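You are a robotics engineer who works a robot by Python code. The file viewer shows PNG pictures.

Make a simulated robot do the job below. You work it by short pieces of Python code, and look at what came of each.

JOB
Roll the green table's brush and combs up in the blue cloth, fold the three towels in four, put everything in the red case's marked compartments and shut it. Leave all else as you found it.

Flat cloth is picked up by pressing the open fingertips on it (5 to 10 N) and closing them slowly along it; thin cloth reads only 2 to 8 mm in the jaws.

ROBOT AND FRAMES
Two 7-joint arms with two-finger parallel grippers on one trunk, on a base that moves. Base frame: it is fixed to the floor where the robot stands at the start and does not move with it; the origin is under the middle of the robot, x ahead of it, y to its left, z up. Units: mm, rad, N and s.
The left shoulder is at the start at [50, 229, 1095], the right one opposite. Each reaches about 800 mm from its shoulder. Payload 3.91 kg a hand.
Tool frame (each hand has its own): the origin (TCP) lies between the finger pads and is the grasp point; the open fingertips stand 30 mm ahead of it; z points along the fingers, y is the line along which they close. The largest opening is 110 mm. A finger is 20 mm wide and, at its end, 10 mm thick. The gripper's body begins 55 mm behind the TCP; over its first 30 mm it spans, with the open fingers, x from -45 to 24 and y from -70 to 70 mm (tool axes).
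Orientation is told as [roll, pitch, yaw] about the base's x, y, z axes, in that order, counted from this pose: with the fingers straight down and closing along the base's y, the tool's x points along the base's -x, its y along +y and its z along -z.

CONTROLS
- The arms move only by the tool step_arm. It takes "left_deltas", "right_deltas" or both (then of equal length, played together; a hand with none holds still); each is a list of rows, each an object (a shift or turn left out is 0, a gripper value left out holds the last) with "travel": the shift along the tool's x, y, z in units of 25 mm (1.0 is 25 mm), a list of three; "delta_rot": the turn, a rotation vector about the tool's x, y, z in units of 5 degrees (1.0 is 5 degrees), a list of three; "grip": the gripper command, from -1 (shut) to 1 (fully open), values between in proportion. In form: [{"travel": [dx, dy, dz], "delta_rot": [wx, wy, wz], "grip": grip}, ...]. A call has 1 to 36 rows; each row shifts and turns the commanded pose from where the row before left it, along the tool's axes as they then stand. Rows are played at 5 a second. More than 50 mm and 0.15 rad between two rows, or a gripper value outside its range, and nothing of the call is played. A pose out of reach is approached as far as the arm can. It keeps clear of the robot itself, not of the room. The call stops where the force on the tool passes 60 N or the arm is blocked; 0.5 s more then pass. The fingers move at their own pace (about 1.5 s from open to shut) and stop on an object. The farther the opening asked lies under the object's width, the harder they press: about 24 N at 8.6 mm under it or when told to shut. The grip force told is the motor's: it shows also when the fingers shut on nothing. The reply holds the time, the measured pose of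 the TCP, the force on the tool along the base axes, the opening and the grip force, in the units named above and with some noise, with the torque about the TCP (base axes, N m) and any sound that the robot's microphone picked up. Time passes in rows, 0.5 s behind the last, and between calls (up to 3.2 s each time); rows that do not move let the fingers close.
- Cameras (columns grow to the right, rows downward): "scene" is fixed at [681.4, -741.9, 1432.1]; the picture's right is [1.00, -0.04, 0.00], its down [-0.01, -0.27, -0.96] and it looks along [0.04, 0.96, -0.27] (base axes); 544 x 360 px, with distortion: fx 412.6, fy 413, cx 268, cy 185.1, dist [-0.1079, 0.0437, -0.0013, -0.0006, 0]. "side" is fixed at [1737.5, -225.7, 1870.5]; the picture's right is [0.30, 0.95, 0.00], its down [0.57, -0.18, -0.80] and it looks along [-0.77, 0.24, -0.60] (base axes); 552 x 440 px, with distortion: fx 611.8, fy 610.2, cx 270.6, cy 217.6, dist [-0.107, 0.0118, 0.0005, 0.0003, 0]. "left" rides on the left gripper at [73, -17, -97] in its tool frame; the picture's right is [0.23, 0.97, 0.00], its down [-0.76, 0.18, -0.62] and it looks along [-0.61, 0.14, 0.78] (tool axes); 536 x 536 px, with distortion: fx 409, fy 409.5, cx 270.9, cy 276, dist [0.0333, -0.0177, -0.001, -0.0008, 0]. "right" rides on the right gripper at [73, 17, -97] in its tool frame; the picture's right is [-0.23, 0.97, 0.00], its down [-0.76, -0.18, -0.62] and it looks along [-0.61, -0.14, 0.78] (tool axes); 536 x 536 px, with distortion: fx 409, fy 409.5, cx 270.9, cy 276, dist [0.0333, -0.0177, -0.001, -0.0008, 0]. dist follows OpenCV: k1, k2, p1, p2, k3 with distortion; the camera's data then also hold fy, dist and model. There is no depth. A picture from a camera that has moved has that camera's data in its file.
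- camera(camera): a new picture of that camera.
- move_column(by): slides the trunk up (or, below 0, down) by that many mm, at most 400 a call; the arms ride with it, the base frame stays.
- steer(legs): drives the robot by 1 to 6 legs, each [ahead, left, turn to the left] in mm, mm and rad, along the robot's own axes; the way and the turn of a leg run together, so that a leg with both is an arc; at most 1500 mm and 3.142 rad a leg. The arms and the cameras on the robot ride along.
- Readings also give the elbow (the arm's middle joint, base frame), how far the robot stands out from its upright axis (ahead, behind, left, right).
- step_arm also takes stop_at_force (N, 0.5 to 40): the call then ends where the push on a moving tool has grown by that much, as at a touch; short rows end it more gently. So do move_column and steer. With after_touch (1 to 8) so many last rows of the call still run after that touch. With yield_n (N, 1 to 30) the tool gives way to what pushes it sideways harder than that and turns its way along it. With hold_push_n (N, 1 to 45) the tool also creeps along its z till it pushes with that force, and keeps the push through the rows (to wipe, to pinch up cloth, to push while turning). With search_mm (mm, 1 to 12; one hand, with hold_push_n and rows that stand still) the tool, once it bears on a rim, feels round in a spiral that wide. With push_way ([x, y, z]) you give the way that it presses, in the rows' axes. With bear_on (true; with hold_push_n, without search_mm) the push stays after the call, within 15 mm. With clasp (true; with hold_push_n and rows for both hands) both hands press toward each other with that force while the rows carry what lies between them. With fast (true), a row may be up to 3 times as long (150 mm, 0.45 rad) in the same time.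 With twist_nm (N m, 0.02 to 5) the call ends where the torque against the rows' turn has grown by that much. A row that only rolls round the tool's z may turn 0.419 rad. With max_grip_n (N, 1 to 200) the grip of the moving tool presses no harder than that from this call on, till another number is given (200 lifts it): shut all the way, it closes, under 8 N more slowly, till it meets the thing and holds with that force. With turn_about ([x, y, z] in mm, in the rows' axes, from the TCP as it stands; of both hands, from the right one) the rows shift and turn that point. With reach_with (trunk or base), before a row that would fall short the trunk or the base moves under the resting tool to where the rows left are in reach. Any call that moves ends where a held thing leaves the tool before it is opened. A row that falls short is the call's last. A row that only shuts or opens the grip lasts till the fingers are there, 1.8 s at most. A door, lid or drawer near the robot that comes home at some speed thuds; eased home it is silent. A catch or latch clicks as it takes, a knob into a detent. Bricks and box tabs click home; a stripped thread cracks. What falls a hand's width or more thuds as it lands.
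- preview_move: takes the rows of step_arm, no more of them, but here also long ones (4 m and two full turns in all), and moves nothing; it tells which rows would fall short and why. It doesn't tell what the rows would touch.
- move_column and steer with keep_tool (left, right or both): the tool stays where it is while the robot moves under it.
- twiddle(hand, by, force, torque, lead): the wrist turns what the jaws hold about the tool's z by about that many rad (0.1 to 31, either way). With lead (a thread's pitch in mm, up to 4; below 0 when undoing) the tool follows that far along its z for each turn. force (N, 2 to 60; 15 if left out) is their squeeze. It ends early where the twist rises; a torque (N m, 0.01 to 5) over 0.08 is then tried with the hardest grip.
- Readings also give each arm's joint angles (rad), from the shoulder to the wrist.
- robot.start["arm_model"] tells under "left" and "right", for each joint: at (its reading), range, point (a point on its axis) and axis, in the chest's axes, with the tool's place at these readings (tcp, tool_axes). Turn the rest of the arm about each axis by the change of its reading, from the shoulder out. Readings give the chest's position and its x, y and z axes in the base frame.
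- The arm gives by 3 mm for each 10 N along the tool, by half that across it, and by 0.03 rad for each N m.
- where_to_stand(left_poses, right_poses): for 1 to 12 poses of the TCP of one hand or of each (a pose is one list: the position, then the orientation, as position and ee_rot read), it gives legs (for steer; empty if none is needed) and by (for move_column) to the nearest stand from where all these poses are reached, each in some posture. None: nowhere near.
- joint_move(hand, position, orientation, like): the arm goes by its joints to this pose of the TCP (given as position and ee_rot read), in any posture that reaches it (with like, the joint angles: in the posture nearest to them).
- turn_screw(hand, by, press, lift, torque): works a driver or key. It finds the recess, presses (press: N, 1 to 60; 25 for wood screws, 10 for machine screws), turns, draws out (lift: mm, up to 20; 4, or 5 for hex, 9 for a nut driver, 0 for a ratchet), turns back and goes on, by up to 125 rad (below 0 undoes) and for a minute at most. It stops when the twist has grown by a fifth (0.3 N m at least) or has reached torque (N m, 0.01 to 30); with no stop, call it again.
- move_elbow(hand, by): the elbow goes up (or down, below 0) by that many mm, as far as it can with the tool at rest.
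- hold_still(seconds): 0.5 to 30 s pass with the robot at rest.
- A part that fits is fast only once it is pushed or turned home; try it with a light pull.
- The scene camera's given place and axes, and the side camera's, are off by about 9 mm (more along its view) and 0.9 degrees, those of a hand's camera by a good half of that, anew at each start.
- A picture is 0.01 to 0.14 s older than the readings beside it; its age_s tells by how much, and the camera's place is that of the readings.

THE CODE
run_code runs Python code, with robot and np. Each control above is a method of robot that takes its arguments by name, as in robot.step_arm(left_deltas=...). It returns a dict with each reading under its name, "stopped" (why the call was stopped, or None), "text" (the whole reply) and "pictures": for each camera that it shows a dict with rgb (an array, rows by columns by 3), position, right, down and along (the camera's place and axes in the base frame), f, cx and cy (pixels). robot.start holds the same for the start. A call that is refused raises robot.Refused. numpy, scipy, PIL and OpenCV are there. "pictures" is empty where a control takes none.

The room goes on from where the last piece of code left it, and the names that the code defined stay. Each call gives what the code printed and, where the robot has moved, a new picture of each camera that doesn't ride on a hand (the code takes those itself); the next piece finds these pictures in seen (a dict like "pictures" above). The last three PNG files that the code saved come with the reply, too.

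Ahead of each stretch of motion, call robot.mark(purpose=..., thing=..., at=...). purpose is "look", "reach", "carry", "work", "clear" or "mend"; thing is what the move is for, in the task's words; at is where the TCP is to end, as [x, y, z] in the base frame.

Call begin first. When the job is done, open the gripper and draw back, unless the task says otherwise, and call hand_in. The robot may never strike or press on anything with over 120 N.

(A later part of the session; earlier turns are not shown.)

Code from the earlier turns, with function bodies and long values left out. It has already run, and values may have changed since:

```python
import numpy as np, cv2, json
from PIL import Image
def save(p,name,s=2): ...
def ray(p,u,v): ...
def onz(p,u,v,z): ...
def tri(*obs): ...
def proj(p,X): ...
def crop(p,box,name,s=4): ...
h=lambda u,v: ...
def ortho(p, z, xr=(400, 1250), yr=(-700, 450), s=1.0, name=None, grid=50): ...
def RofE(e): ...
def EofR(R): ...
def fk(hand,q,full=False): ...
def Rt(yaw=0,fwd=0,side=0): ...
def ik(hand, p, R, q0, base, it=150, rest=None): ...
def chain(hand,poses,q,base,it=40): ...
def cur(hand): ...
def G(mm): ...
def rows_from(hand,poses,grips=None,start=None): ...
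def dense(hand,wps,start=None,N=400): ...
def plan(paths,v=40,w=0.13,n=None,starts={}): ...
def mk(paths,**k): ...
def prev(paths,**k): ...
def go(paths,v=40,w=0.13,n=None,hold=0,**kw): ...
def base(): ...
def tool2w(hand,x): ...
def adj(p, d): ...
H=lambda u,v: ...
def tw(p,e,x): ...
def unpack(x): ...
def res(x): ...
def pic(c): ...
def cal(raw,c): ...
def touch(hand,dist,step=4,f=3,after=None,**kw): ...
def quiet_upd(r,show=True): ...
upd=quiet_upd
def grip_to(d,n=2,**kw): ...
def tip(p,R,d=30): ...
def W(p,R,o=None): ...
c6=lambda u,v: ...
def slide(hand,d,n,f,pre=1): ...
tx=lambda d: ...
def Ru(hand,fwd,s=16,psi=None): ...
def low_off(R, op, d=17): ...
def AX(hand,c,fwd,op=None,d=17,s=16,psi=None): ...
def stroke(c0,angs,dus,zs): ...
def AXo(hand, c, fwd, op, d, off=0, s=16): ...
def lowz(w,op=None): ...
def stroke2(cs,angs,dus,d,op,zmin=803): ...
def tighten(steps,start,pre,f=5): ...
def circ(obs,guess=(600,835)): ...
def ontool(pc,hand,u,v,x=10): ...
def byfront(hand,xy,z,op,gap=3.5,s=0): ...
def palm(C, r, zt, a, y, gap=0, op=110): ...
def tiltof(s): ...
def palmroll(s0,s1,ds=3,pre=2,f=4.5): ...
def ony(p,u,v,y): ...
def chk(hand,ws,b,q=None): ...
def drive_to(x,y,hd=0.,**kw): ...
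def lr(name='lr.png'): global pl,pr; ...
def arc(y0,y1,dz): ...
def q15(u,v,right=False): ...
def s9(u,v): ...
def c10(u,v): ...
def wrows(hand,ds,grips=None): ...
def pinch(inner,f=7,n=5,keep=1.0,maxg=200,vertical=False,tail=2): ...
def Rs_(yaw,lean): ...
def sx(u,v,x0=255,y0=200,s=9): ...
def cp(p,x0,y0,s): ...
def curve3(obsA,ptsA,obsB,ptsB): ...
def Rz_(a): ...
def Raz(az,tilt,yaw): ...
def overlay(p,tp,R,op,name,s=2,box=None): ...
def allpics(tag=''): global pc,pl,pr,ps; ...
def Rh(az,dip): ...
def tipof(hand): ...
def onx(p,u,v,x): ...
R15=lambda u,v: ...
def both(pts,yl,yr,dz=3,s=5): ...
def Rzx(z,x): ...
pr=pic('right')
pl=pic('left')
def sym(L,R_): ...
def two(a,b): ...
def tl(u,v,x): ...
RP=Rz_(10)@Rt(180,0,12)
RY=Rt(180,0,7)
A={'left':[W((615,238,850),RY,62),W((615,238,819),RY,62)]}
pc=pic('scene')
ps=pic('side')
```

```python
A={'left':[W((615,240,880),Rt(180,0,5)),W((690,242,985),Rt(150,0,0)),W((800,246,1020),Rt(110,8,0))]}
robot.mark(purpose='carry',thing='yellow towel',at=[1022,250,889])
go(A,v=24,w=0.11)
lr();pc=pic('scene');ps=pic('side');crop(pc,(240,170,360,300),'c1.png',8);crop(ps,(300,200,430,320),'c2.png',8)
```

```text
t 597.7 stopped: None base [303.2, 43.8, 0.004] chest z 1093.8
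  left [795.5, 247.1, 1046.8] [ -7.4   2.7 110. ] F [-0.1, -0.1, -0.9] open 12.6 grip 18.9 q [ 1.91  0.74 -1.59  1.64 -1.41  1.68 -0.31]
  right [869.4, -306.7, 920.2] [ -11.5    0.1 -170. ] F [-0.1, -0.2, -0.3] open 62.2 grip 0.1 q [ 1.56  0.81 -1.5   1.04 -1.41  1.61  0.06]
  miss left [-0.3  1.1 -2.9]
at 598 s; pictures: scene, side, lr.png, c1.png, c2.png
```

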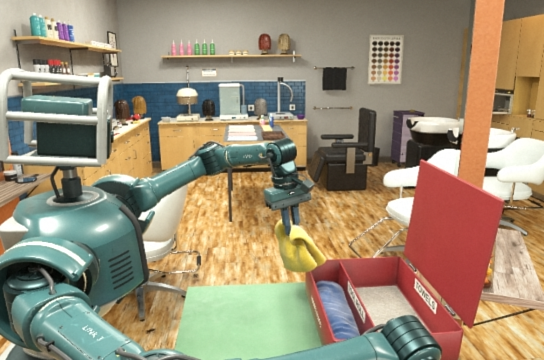

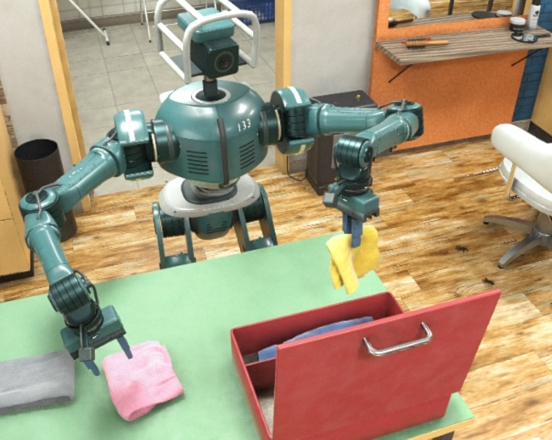

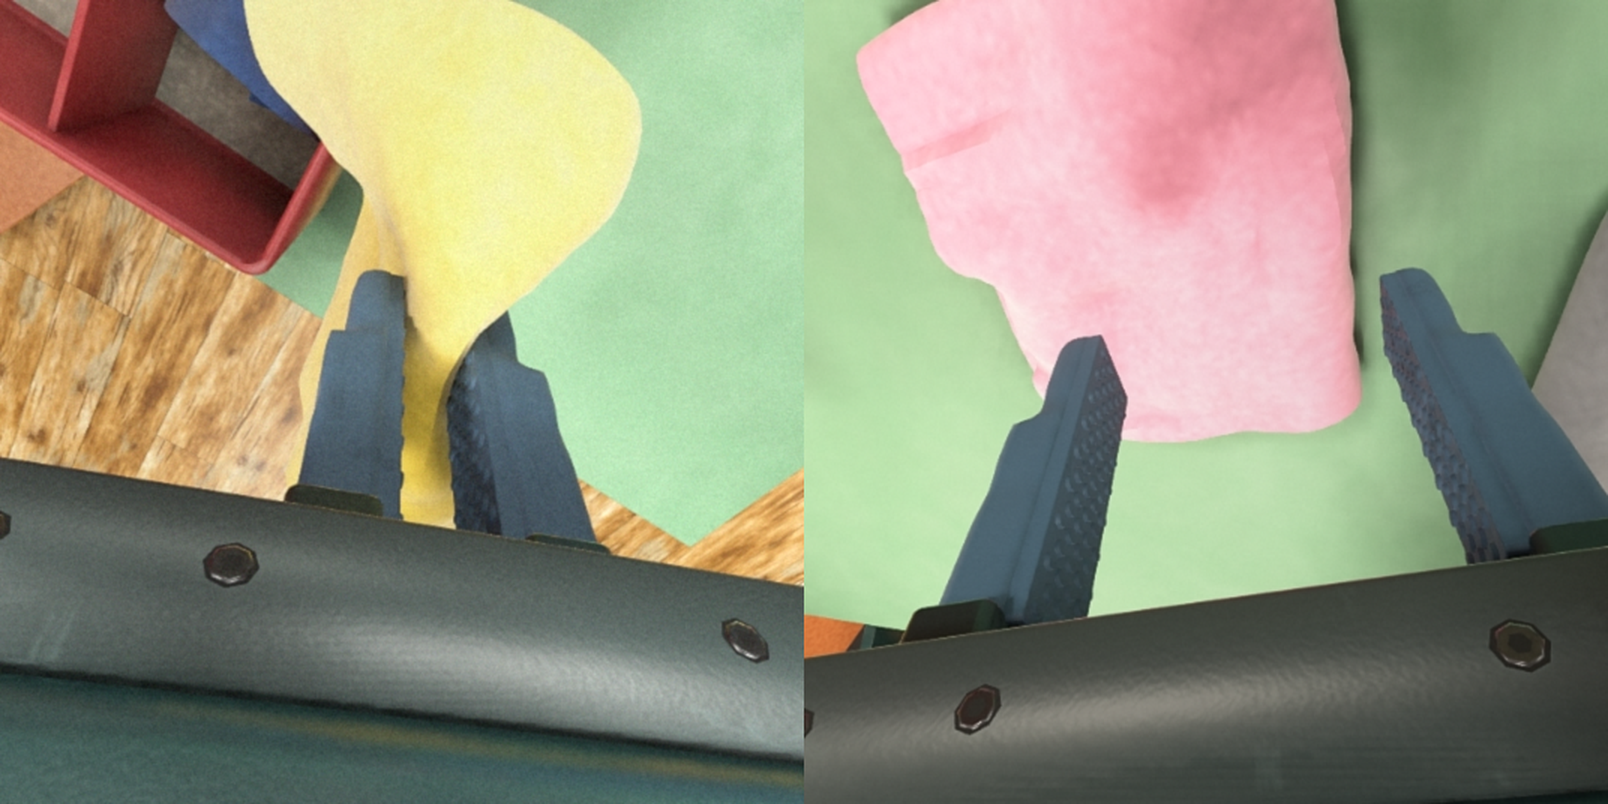

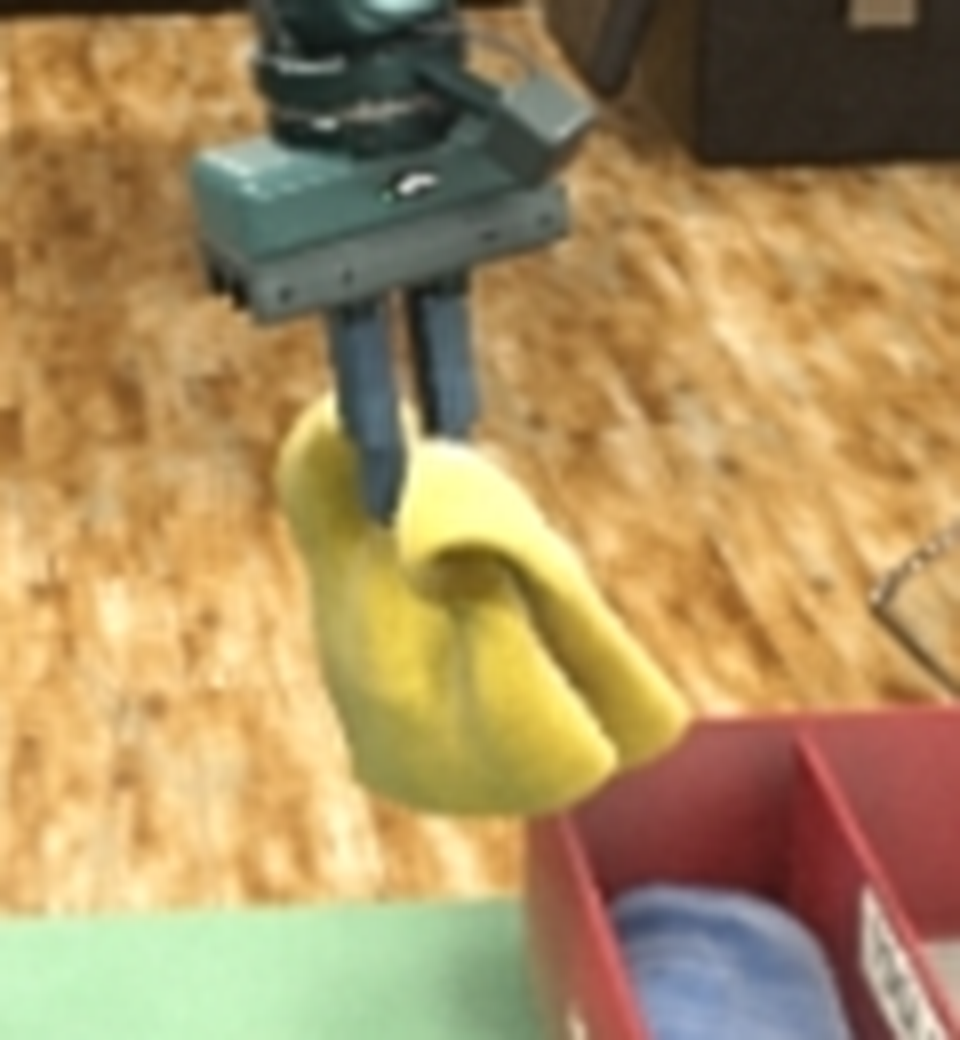

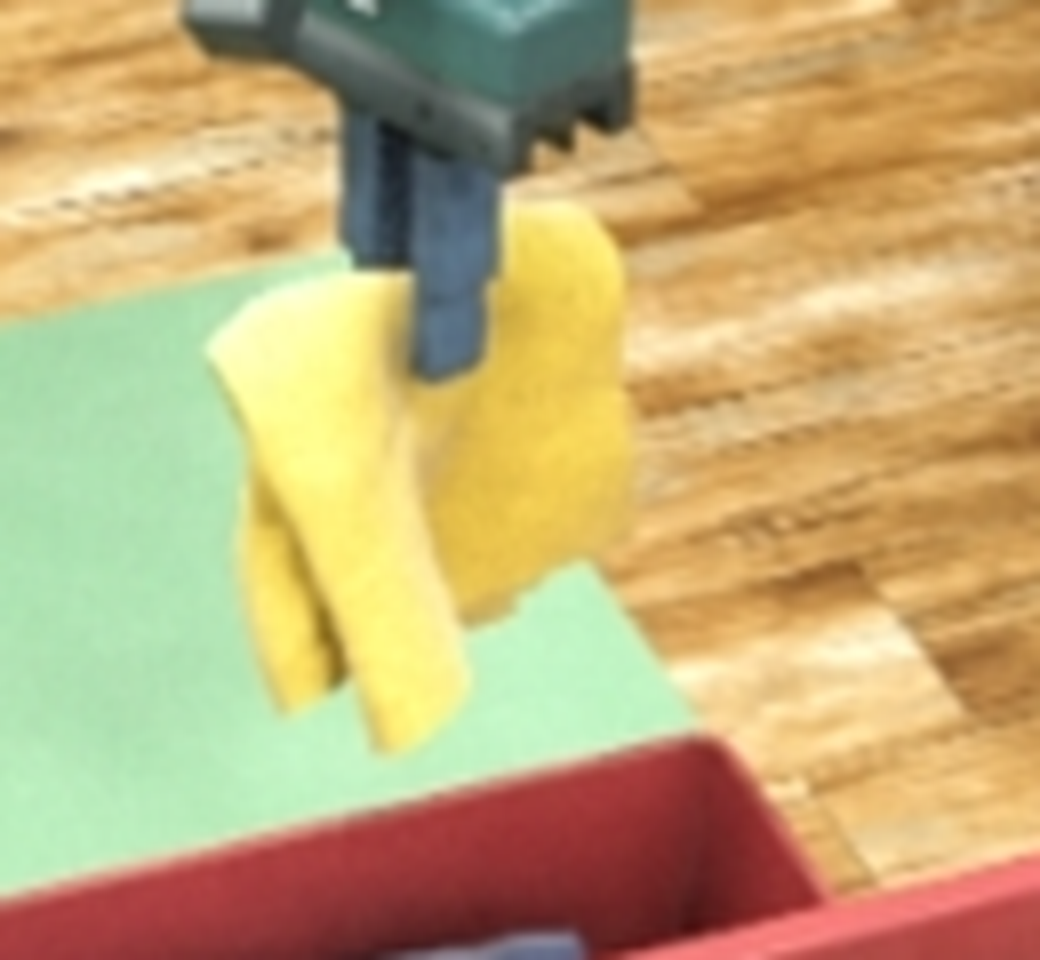

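```python
C=cp(pc,240,170,8);print([ony(*C(470,812),y) for y in(230,260)],ony(*C(690,715),195),ony(*C(612,765),185))
yy=246
A={'left':[W((900,yy,1032),Rt(93,15,0)),W((1010,yy,1005),Rt(90,25,0)),W((1038,yy,945),Rt(90,28,0)),W((1040,yy,905),Rt(90,28,0))]}
prev(A,v=22)
go(A,v=22)
lr();pc=pic('scene');ps=pic('side');crop(pc,(330,200,470,350),'c1.png',7)
```

```text
[array([815., 230., 912.]), array([819., 260., 896.])] [880. 195. 963.] [854. 185. 951.]
16 rows: every row is in reach
t 601.5 stopped: None base [303.2, 43.8, 0.004] chest z 1093.8
  left [1025.6, 244.8, 931.6] [-27.9   0.2  89.9] F [0.3, 0.7, -1.4] open 12.6 grip 18.6 q [ 1.6   0.27 -1.62  0.67 -1.72  1.12 -1.13]
  right [869.3, -306.7, 920.1] [ -11.5    0.1 -170. ] F [0.2, -0.2, -0.3] open 62.2 grip 0.0 q [ 1.56  0.81 -1.5   1.04 -1.41  1.61  0.06]
  miss left [-0.3 -1.2  0.1]
at 602 s; pictures: scene, side, lr.png, c1.png
```

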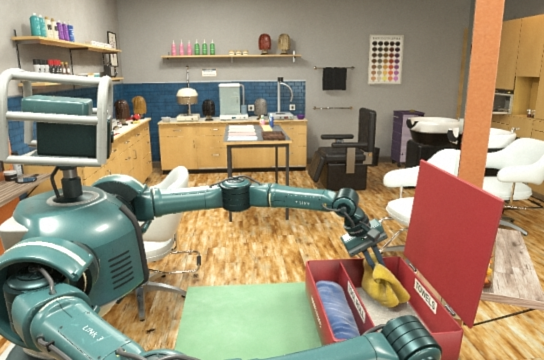

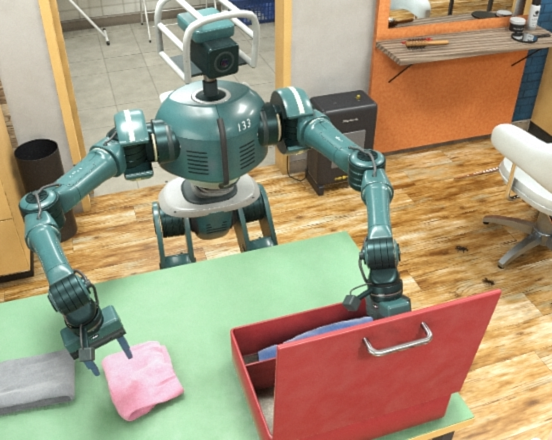

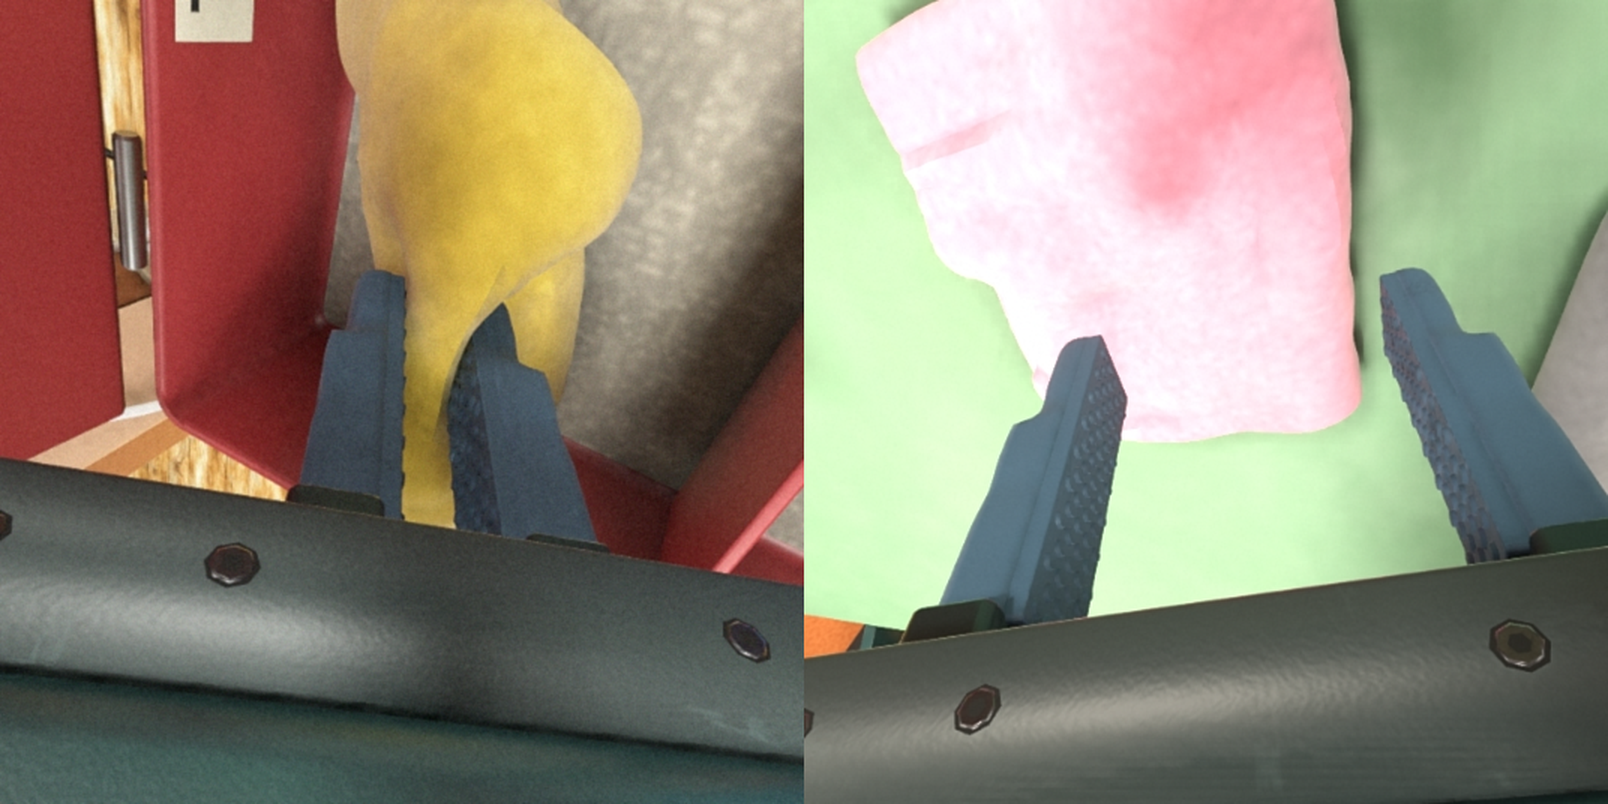

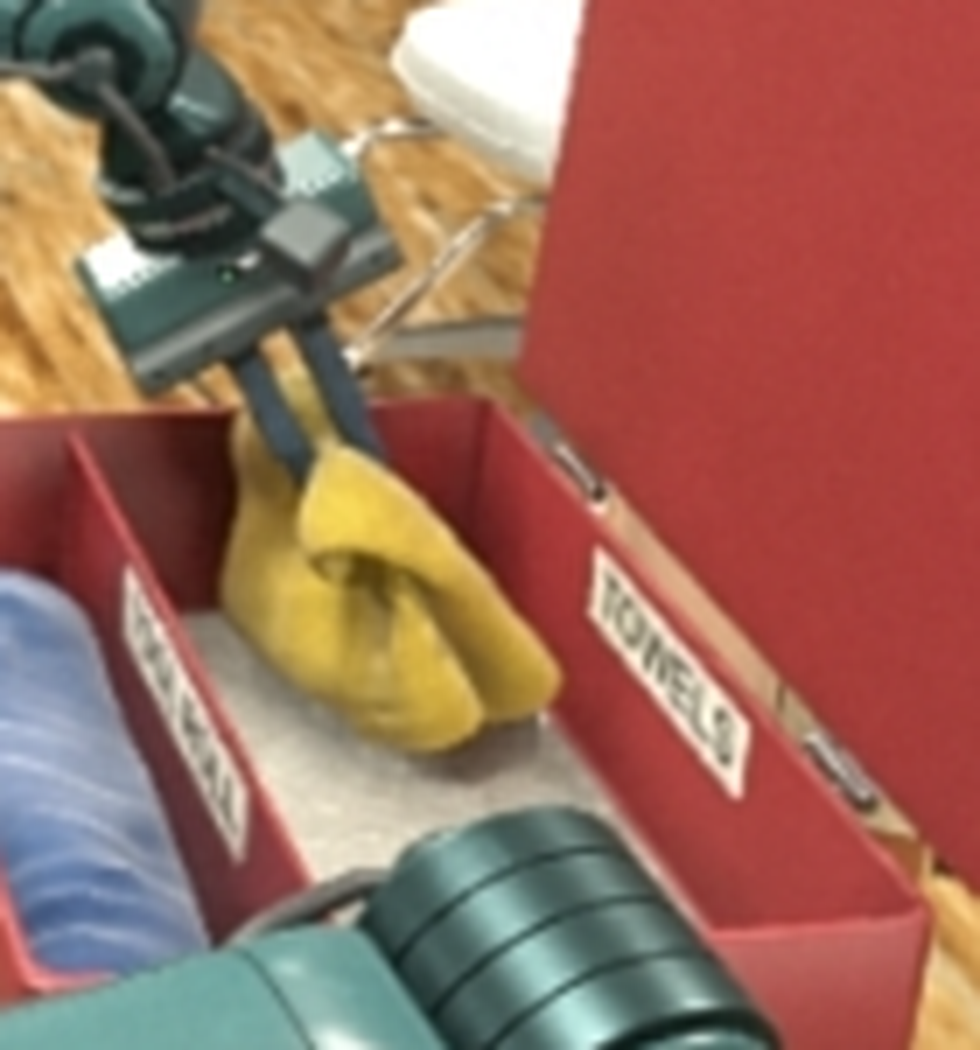

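```python
C=cp(pc,330,200,7)
print('floor corner',tri(C(483,575),(pl,*q15(322,320))),'div corner',tri(C(185,612),(pl,*q15(675,492))),'rim corner',tri(C(490,398),(pl,*q15(165,412))))
print('div top',[onz(pl,*q15(715,572),z).round() for z in(890,900)],[onz(*C(75,432),z).round() for z in(890,900)])
for uv in [(222,590),(250,635),(300,690),(370,730),(430,752),(480,720),(520,722),(560,685),(232,430)]:
    print(uv,[onz(*C(*uv),z).round() for z in(810,835,860)])
for uv in [(585,250),(580,320),(565,400),(360,150),(340,50)]:
    print('L',uv,[onz(pl,*q15(*uv),z).round() for z in(810,835,860)])
```

```text
floor corner (array([1126.4,  321.3,  812.8]), [7.4, 7.4]) div corner (array([975.1, 285.5, 839.3]), [19.0, 19.0]) rim corner (array([1134.7,  338.2,  890.6]), [0.8, 0.8])
div top [array([951., 284., 890.]), array([955., 276., 900.])] [array([950., 324., 890.]), array([945., 304., 900.])]
(222, 590) [array([1020.,  328.,  810.]), array([1006.,  284.,  835.]), array([993., 241., 860.])]
(250, 635) [array([1022.,  290.,  810.]), array([1008.,  248.,  835.]), array([994., 206., 860.])]
(300, 690) [array([1030.,  245.,  810.]), array([1016.,  205.,  835.]), array([1002.,  165.,  860.])]
(370, 730) [array([1049.,  214.,  810.]), array([1034.,  175.,  835.]), array([1019.,  136.,  860.])]
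(430, 752) [array([1067.,  196.,  810.]), array([1052.,  158.,  835.]), array([1036.,  120.,  860.])]
(480, 720) [array([1095.,  217.,  810.]), array([1078.,  178.,  835.]), array([1062.,  139.,  860.])]
(520, 722) [array([1111.,  214.,  810.]), array([1093.,  175.,  835.]), array([1076.,  136.,  860.])]
(560, 685) [array([1137.,  239.,  810.]), array([1119.,  200.,  835.]), array([1100.,  160.,  860.])]
(232, 430) [array([1066.,  479.,  810.]), array([1051.,  429.,  835.]), array([1035.,  380.,  860.])]
L (585, 250) [array([1023.,  248.,  810.]), array([1020.,  239.,  835.]), array([1017.,  231.,  860.])]
L (580, 320) [array([1014.,  272.,  810.]), array([1012.,  261.,  835.]), array([1010.,  250.,  860.])]
L (565, 400) [array([1006.,  304.,  810.]), array([1005.,  290.,  835.]), array([1004.,  275.,  860.])]
L (360, 150) [array([1116.,  245.,  810.]), array([1102.,  237.,  835.]), array([1088.,  230.,  860.])]
L (340, 50) [array([1130.,  216.,  810.]), array([1115.,  212.,  835.]), array([1100.,  207.,  860.])]
at 602 s; pictures: none, as the robot has not moved
```

```python
A={'left':[W((1046,yy,932),Rt(74,34,0)),W((1072,yy,928),Rt(62,41,0)),W((1072,yy,897),Rt(62,41,0))]}
prev(A,v=16,w=0.1)
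go(A,v=16,w=0.1)
lr();pc=pic('scene');crop(pc,(330,200,470,350),'c1.png',7)
```

```text
9 rows: every row is in reach
t 603.9 stopped: None base [303.2, 43.8, 0.004] chest z 1093.8
  left [1052.3, 246.5, 919.3] [-37.6 -17.7  68.2] F [0.7, 0.9, -1.8] open 12.3 grip 18.0 q [ 1.56  0.32 -1.69  0.77 -1.87  0.85 -1.46]
  right [869.4, -306.7, 920.1] [ -11.5    0.1 -170. ] F [0.0, -0.5, -0.4] open 62.2 grip 0.1 q [ 1.56  0.82 -1.5   1.04 -1.41  1.61  0.06]
  miss left [-0.   0.5 -0.3]
at 604 s; pictures: scene, side, lr.png, c1.png
```

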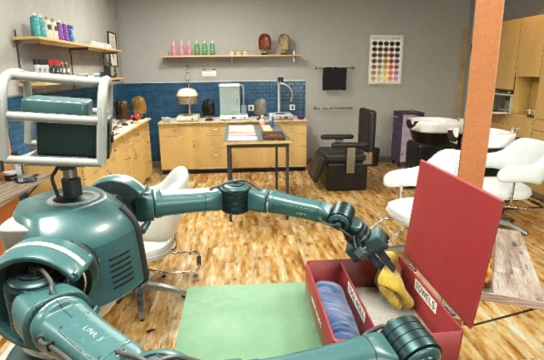

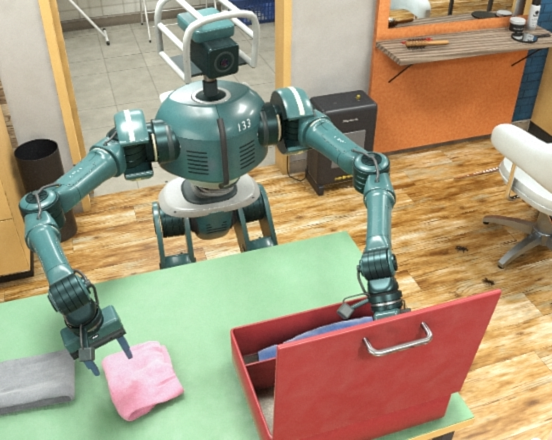

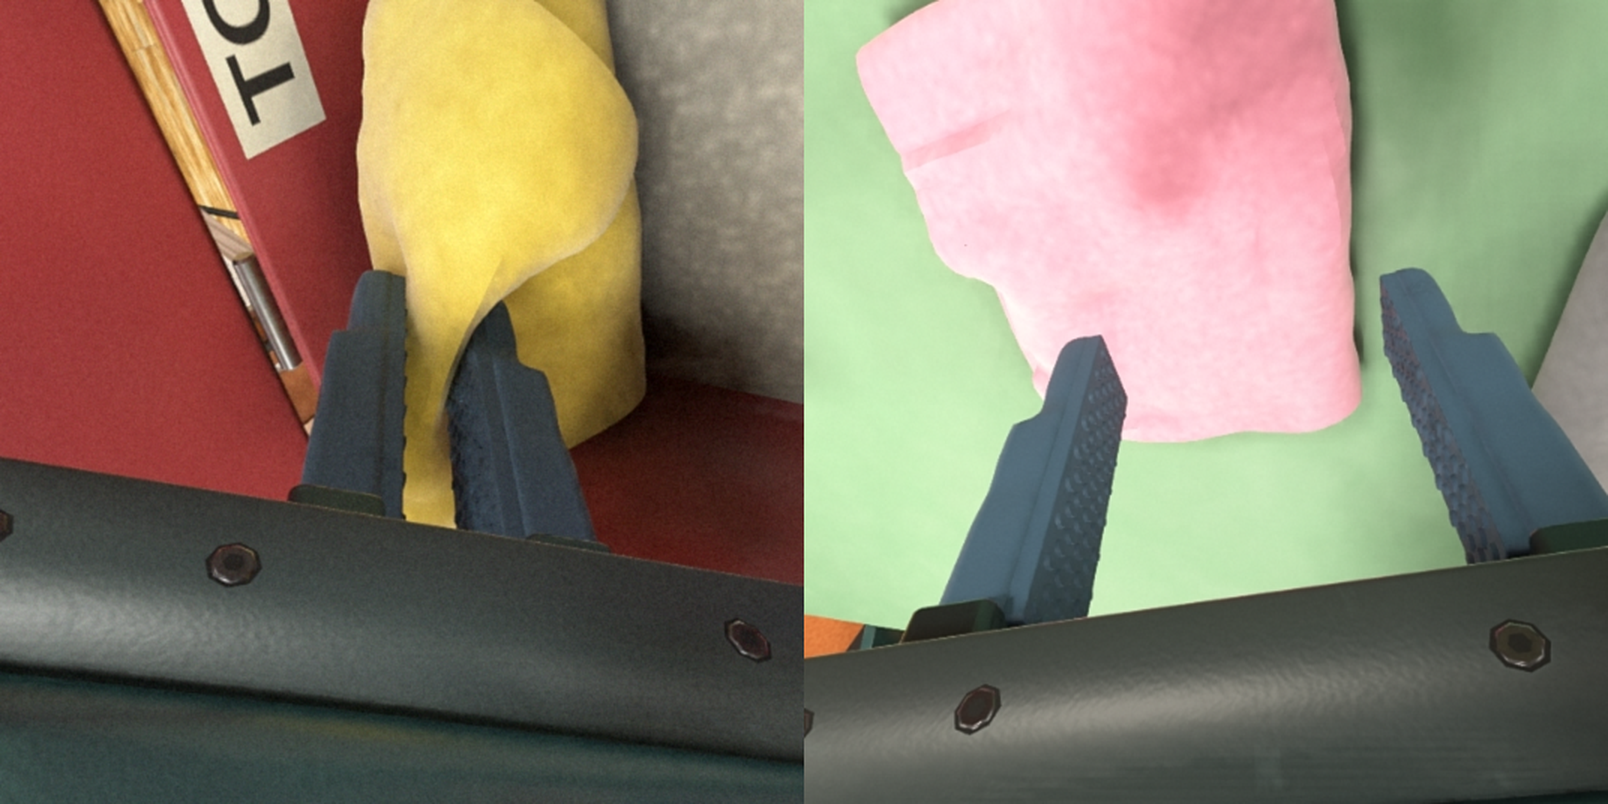

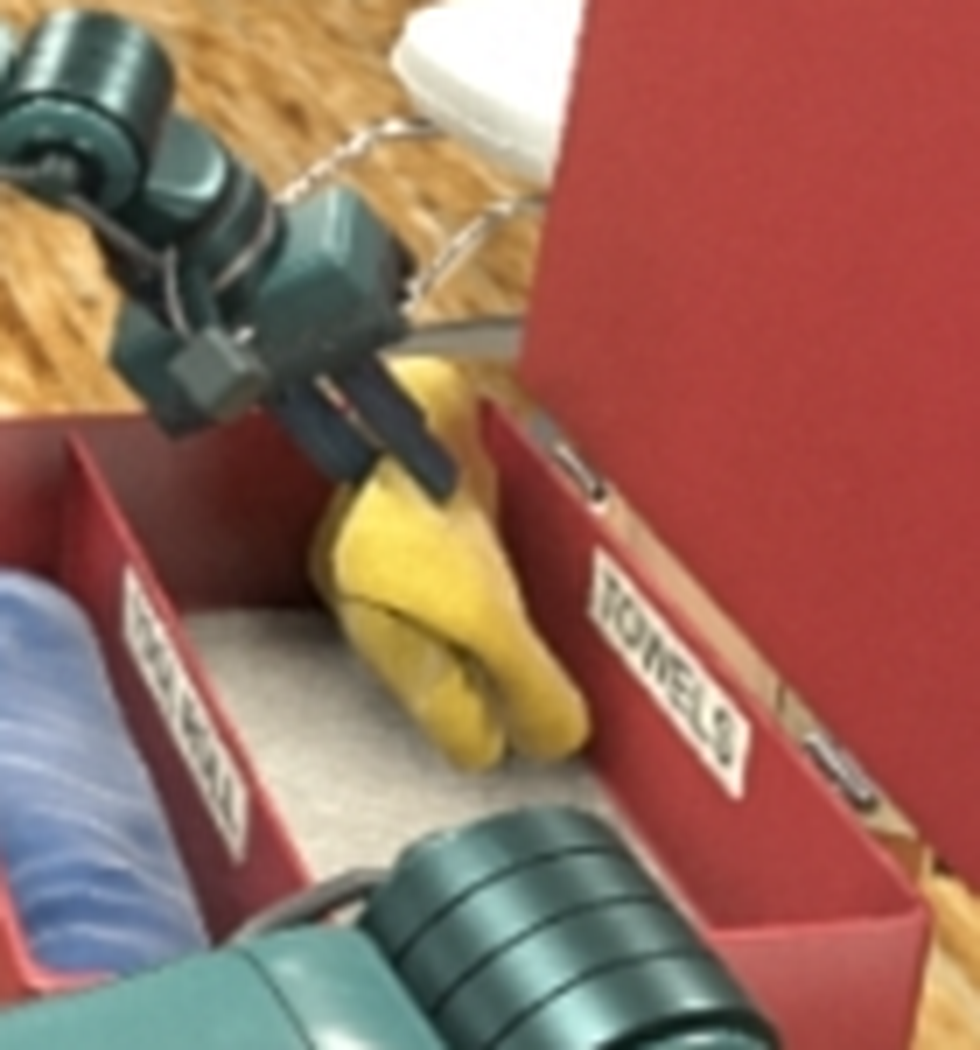

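```python
A={'left':[W((1044,yy,880),Rt(70,30,0)),W((1008,yy,848),Rt(86,16,0))]}
prev(A,v=12,w=0.08)
go(A,v=12,w=0.08)
lr();pc=pic('scene');crop(pc,(330,200,470,350),'c1.png',7)
```

```text
9 rows: every row is in reach
t 606.2 stopped: None base [303.2, 43.8, 0.004] chest z 1093.8
  left [1000.1, 246.2, 877.0] [-16.3  -1.3  86.1] F [0.2, 0.4, -1.0] open 12.3 grip 17.7 q [ 1.52  0.2  -1.62  0.52 -1.64  1.24 -1.31]
  right [869.3, -306.7, 920.1] [ -11.5    0.1 -170. ] F [0.0, -0.4, -0.4] open 62.2 grip 0.0 q [ 1.56  0.81 -1.5   1.04 -1.41  1.61  0.06]
  miss left [0.4 0.2 0.2]
at 606 s; pictures: scene, side, lr.png, c1.png
```

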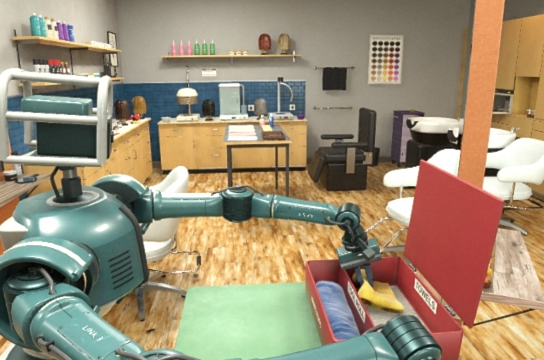

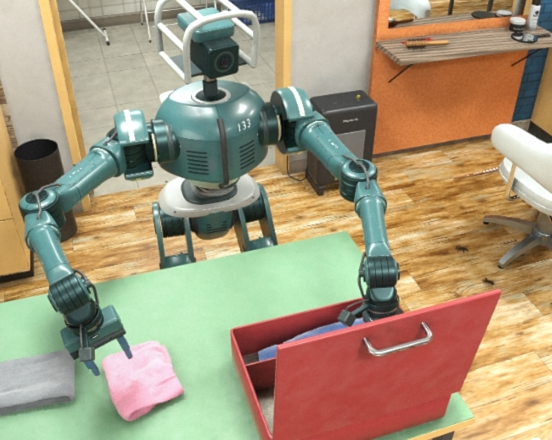

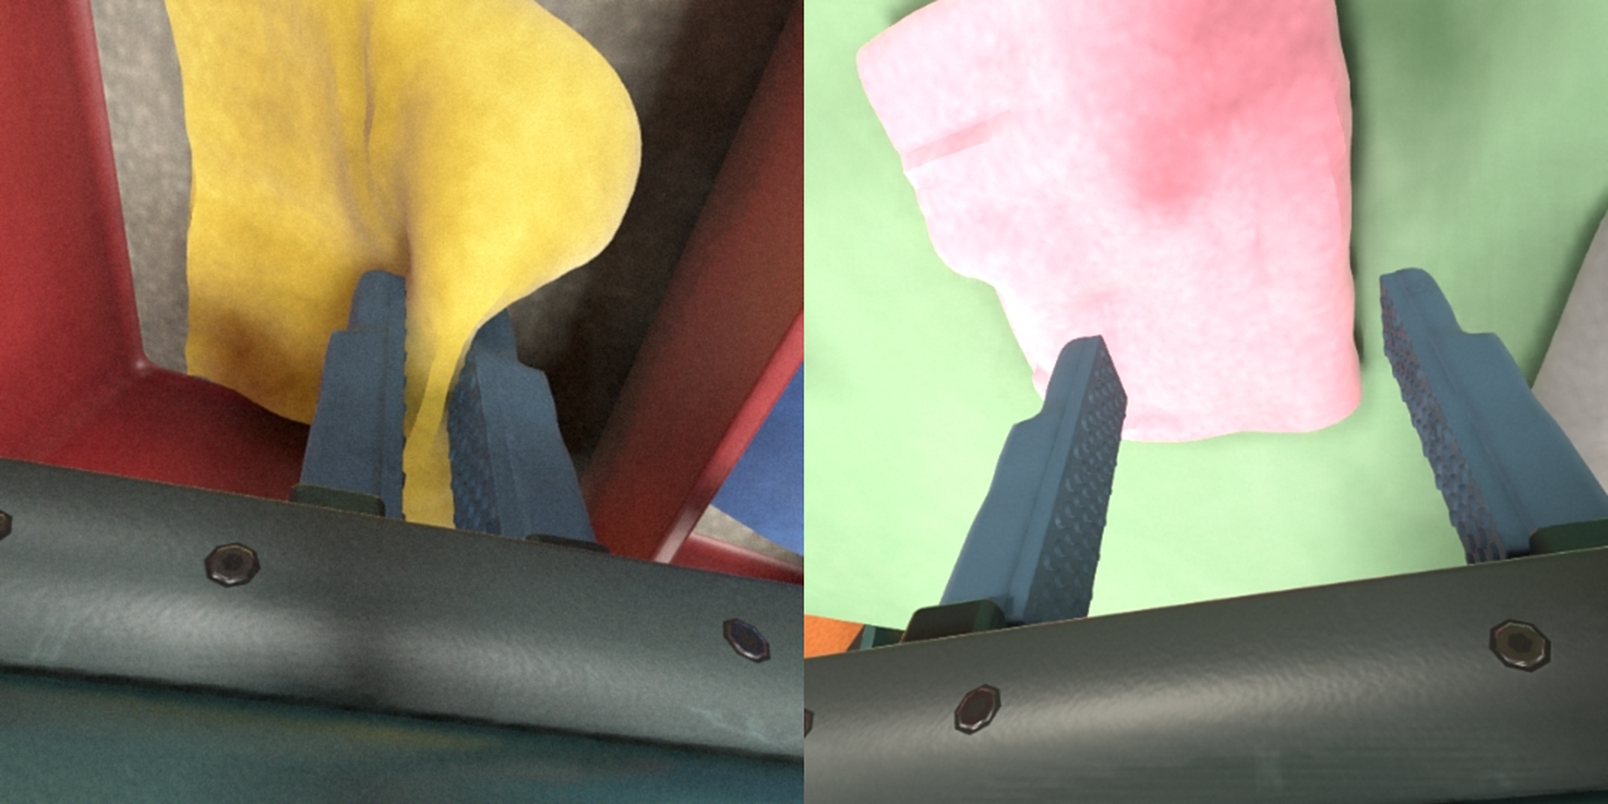

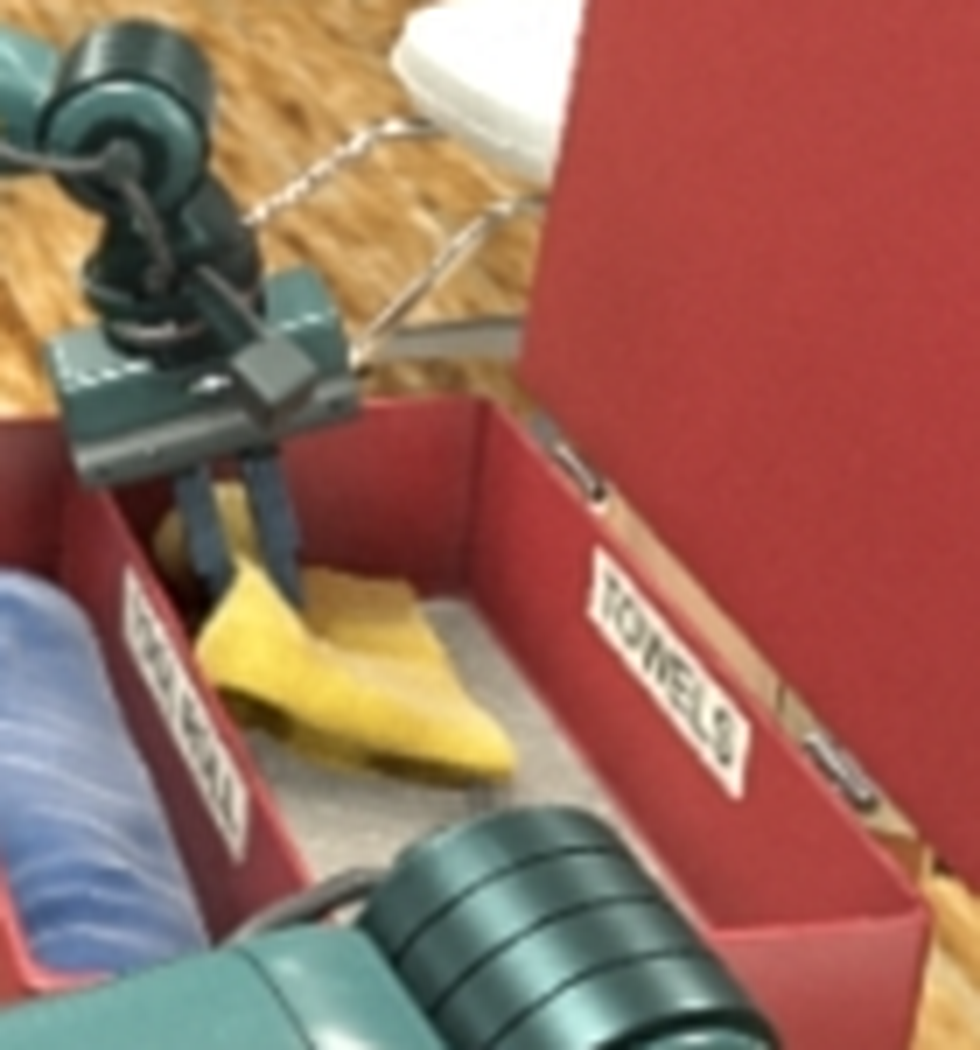

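```python
robot.mark(purpose='clear',thing='yellow towel',at=[975,225,990])
upd(robot.step_arm(left_deltas=[{'grip':G(28)},{'grip':G(40)},{},{}]),False)
A={'left':[W((1000,yy,885),Rt(88,16,0)),W((990,yy-15,960),Rt(90,16,0))]}
go(A,v=16)
lr();pc=pic('scene');crop(pc,(330,200,470,350),'c1.png',7)
ortho(pl,825,(930,1160),(130,350),4,'o1.png')
```

```text
t 609.8 stopped: None base [303.2, 43.8, 0.004] chest z 1093.7
  left [981.7, 230.6, 989.0] [-15.9  -0.3  90.1] F [0.2, 0.4, -1.1] open 40.3 grip 0.0 q [ 1.71  0.25 -1.59  0.68 -1.62  1.44 -1.14]
  right [869.3, -306.7, 920.1] [ -11.5    0.1 -170. ] F [0.1, -0.4, -0.4] open 62.2 grip 0.0 q [ 1.56  0.81 -1.5   1.04 -1.41  1.61  0.06]
  miss left [-0.  -0.4  0.2]
at 610 s; pictures: scene, side, lr.png, c1.png, o1.png
```

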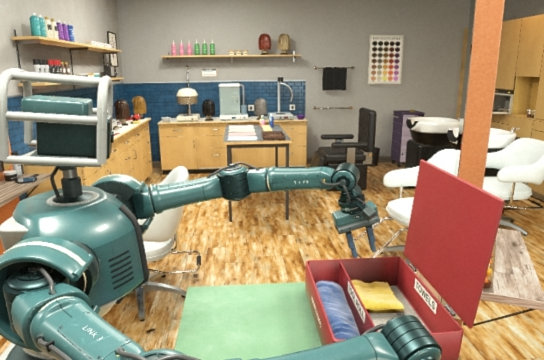

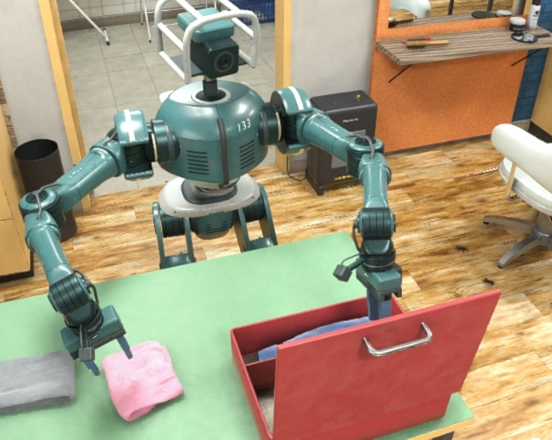

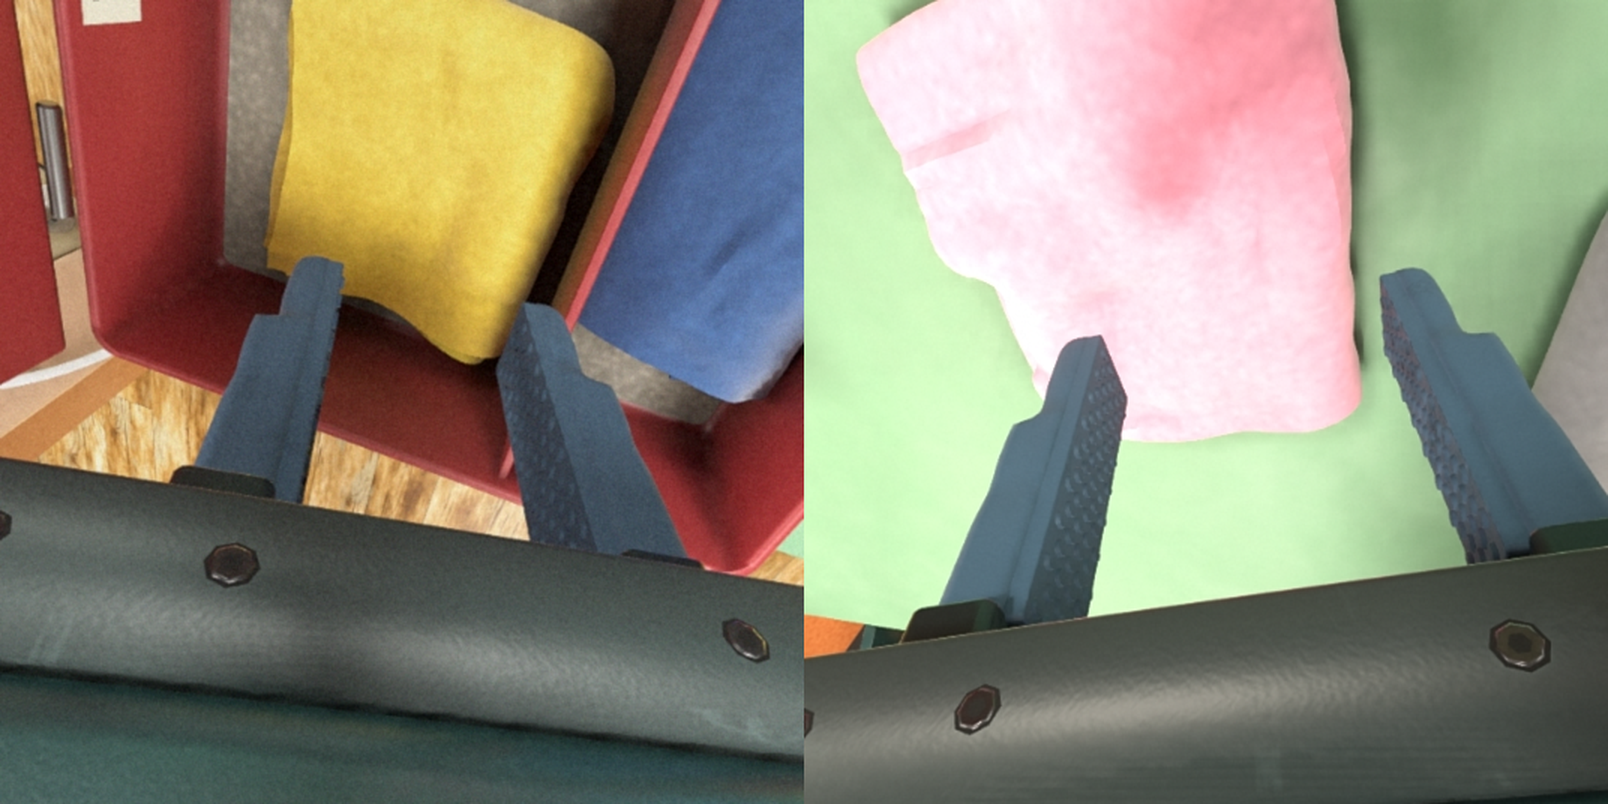

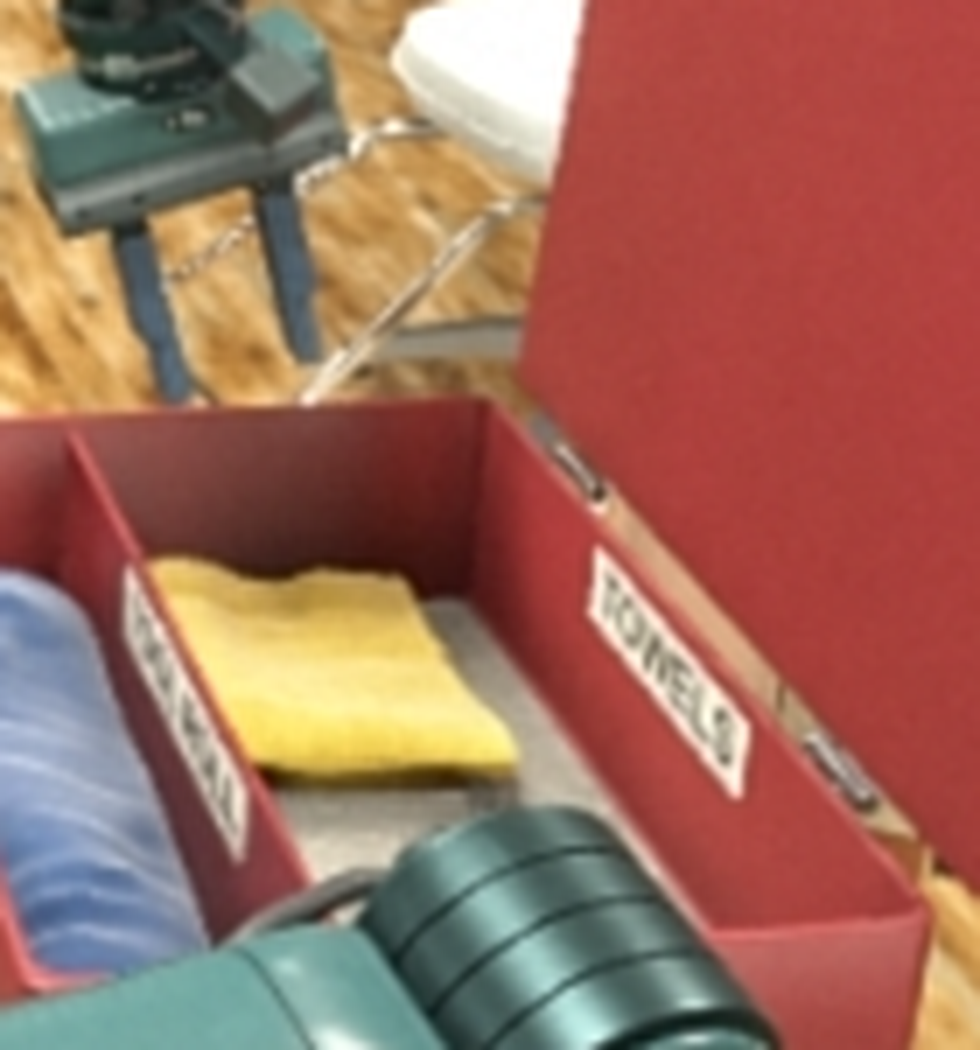

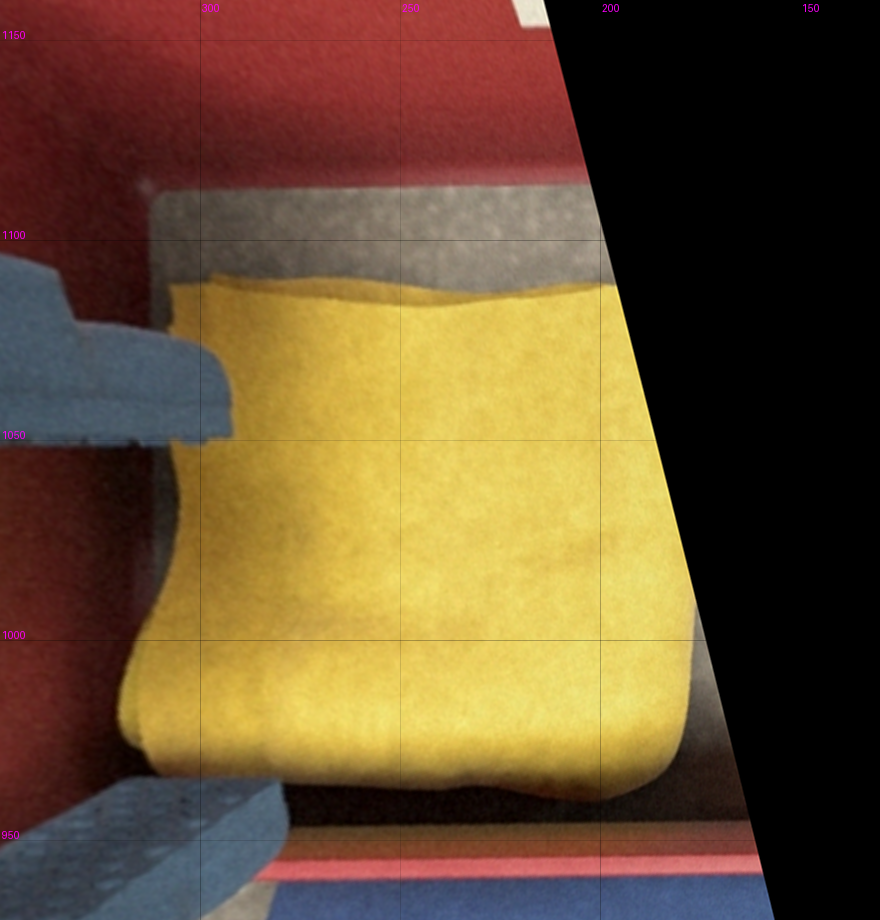

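```python
RP=Rz_(9)@Rt(180,0,7)
A={'right':[W((867,-295,852),RP,62),W((867,-295,821),RP,62)]}
robot.mark(purpose='reach',thing='pink towel',at=A['right'][-1][0].round().tolist())
go(A,v=18)
pinch({'right':None},f=7,n=9,vertical=True)
print(tipof('right'))
lr();ps=pic('side');crop(ps,(60,290,230,440),'c1.png',7)
```

```text
t 611.2 stopped: None base [303.2, 43.8, 0.004] chest z 1093.8
  left [981.7, 231.0, 988.9] [-15.9  -0.2  90.1] F [0.1, 0.4, -1.1] open 40.3 grip 0.0 q [ 1.71  0.25 -1.59  0.68 -1.62  1.44 -1.14]
  right [867.6, -298.0, 851.4] [  -7.3    0.2 -170.9] F [-0.2, -0.2, 0.2] open 62.2 grip 0.3 q [ 1.45  0.81 -1.54  1.1  -1.49  1.46  0.13]
  miss right [0.  0.6 0.6]
t 617.2 stopped: None base [303.2, 43.8, 0.004] chest z 1093.7
  left [981.2, 231.1, 989.4] [-15.9  -0.2  90.1] F [0.2, 0.4, -1.2] open 40.3 grip 0.1 q [ 1.71  0.25 -1.59  0.68 -1.62  1.44 -1.14]
  right [867.0, -299.3, 844.1] [  -7.1    0.2 -171.3] F [-1.0, -1.9, 7.4] open 10.6 grip 22.4 q [ 1.44  0.8  -1.54  1.09 -1.5   1.45  0.13]
  extra {'left_mean force': [0.16, 0.35, -1.14], 'right_mean force': [-0.59, 0.59, 5.82]}
[ 866.55738392 -295.61409584  814.33058278]
at 617 s; pictures: scene, side, lr.png, c1.png
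```

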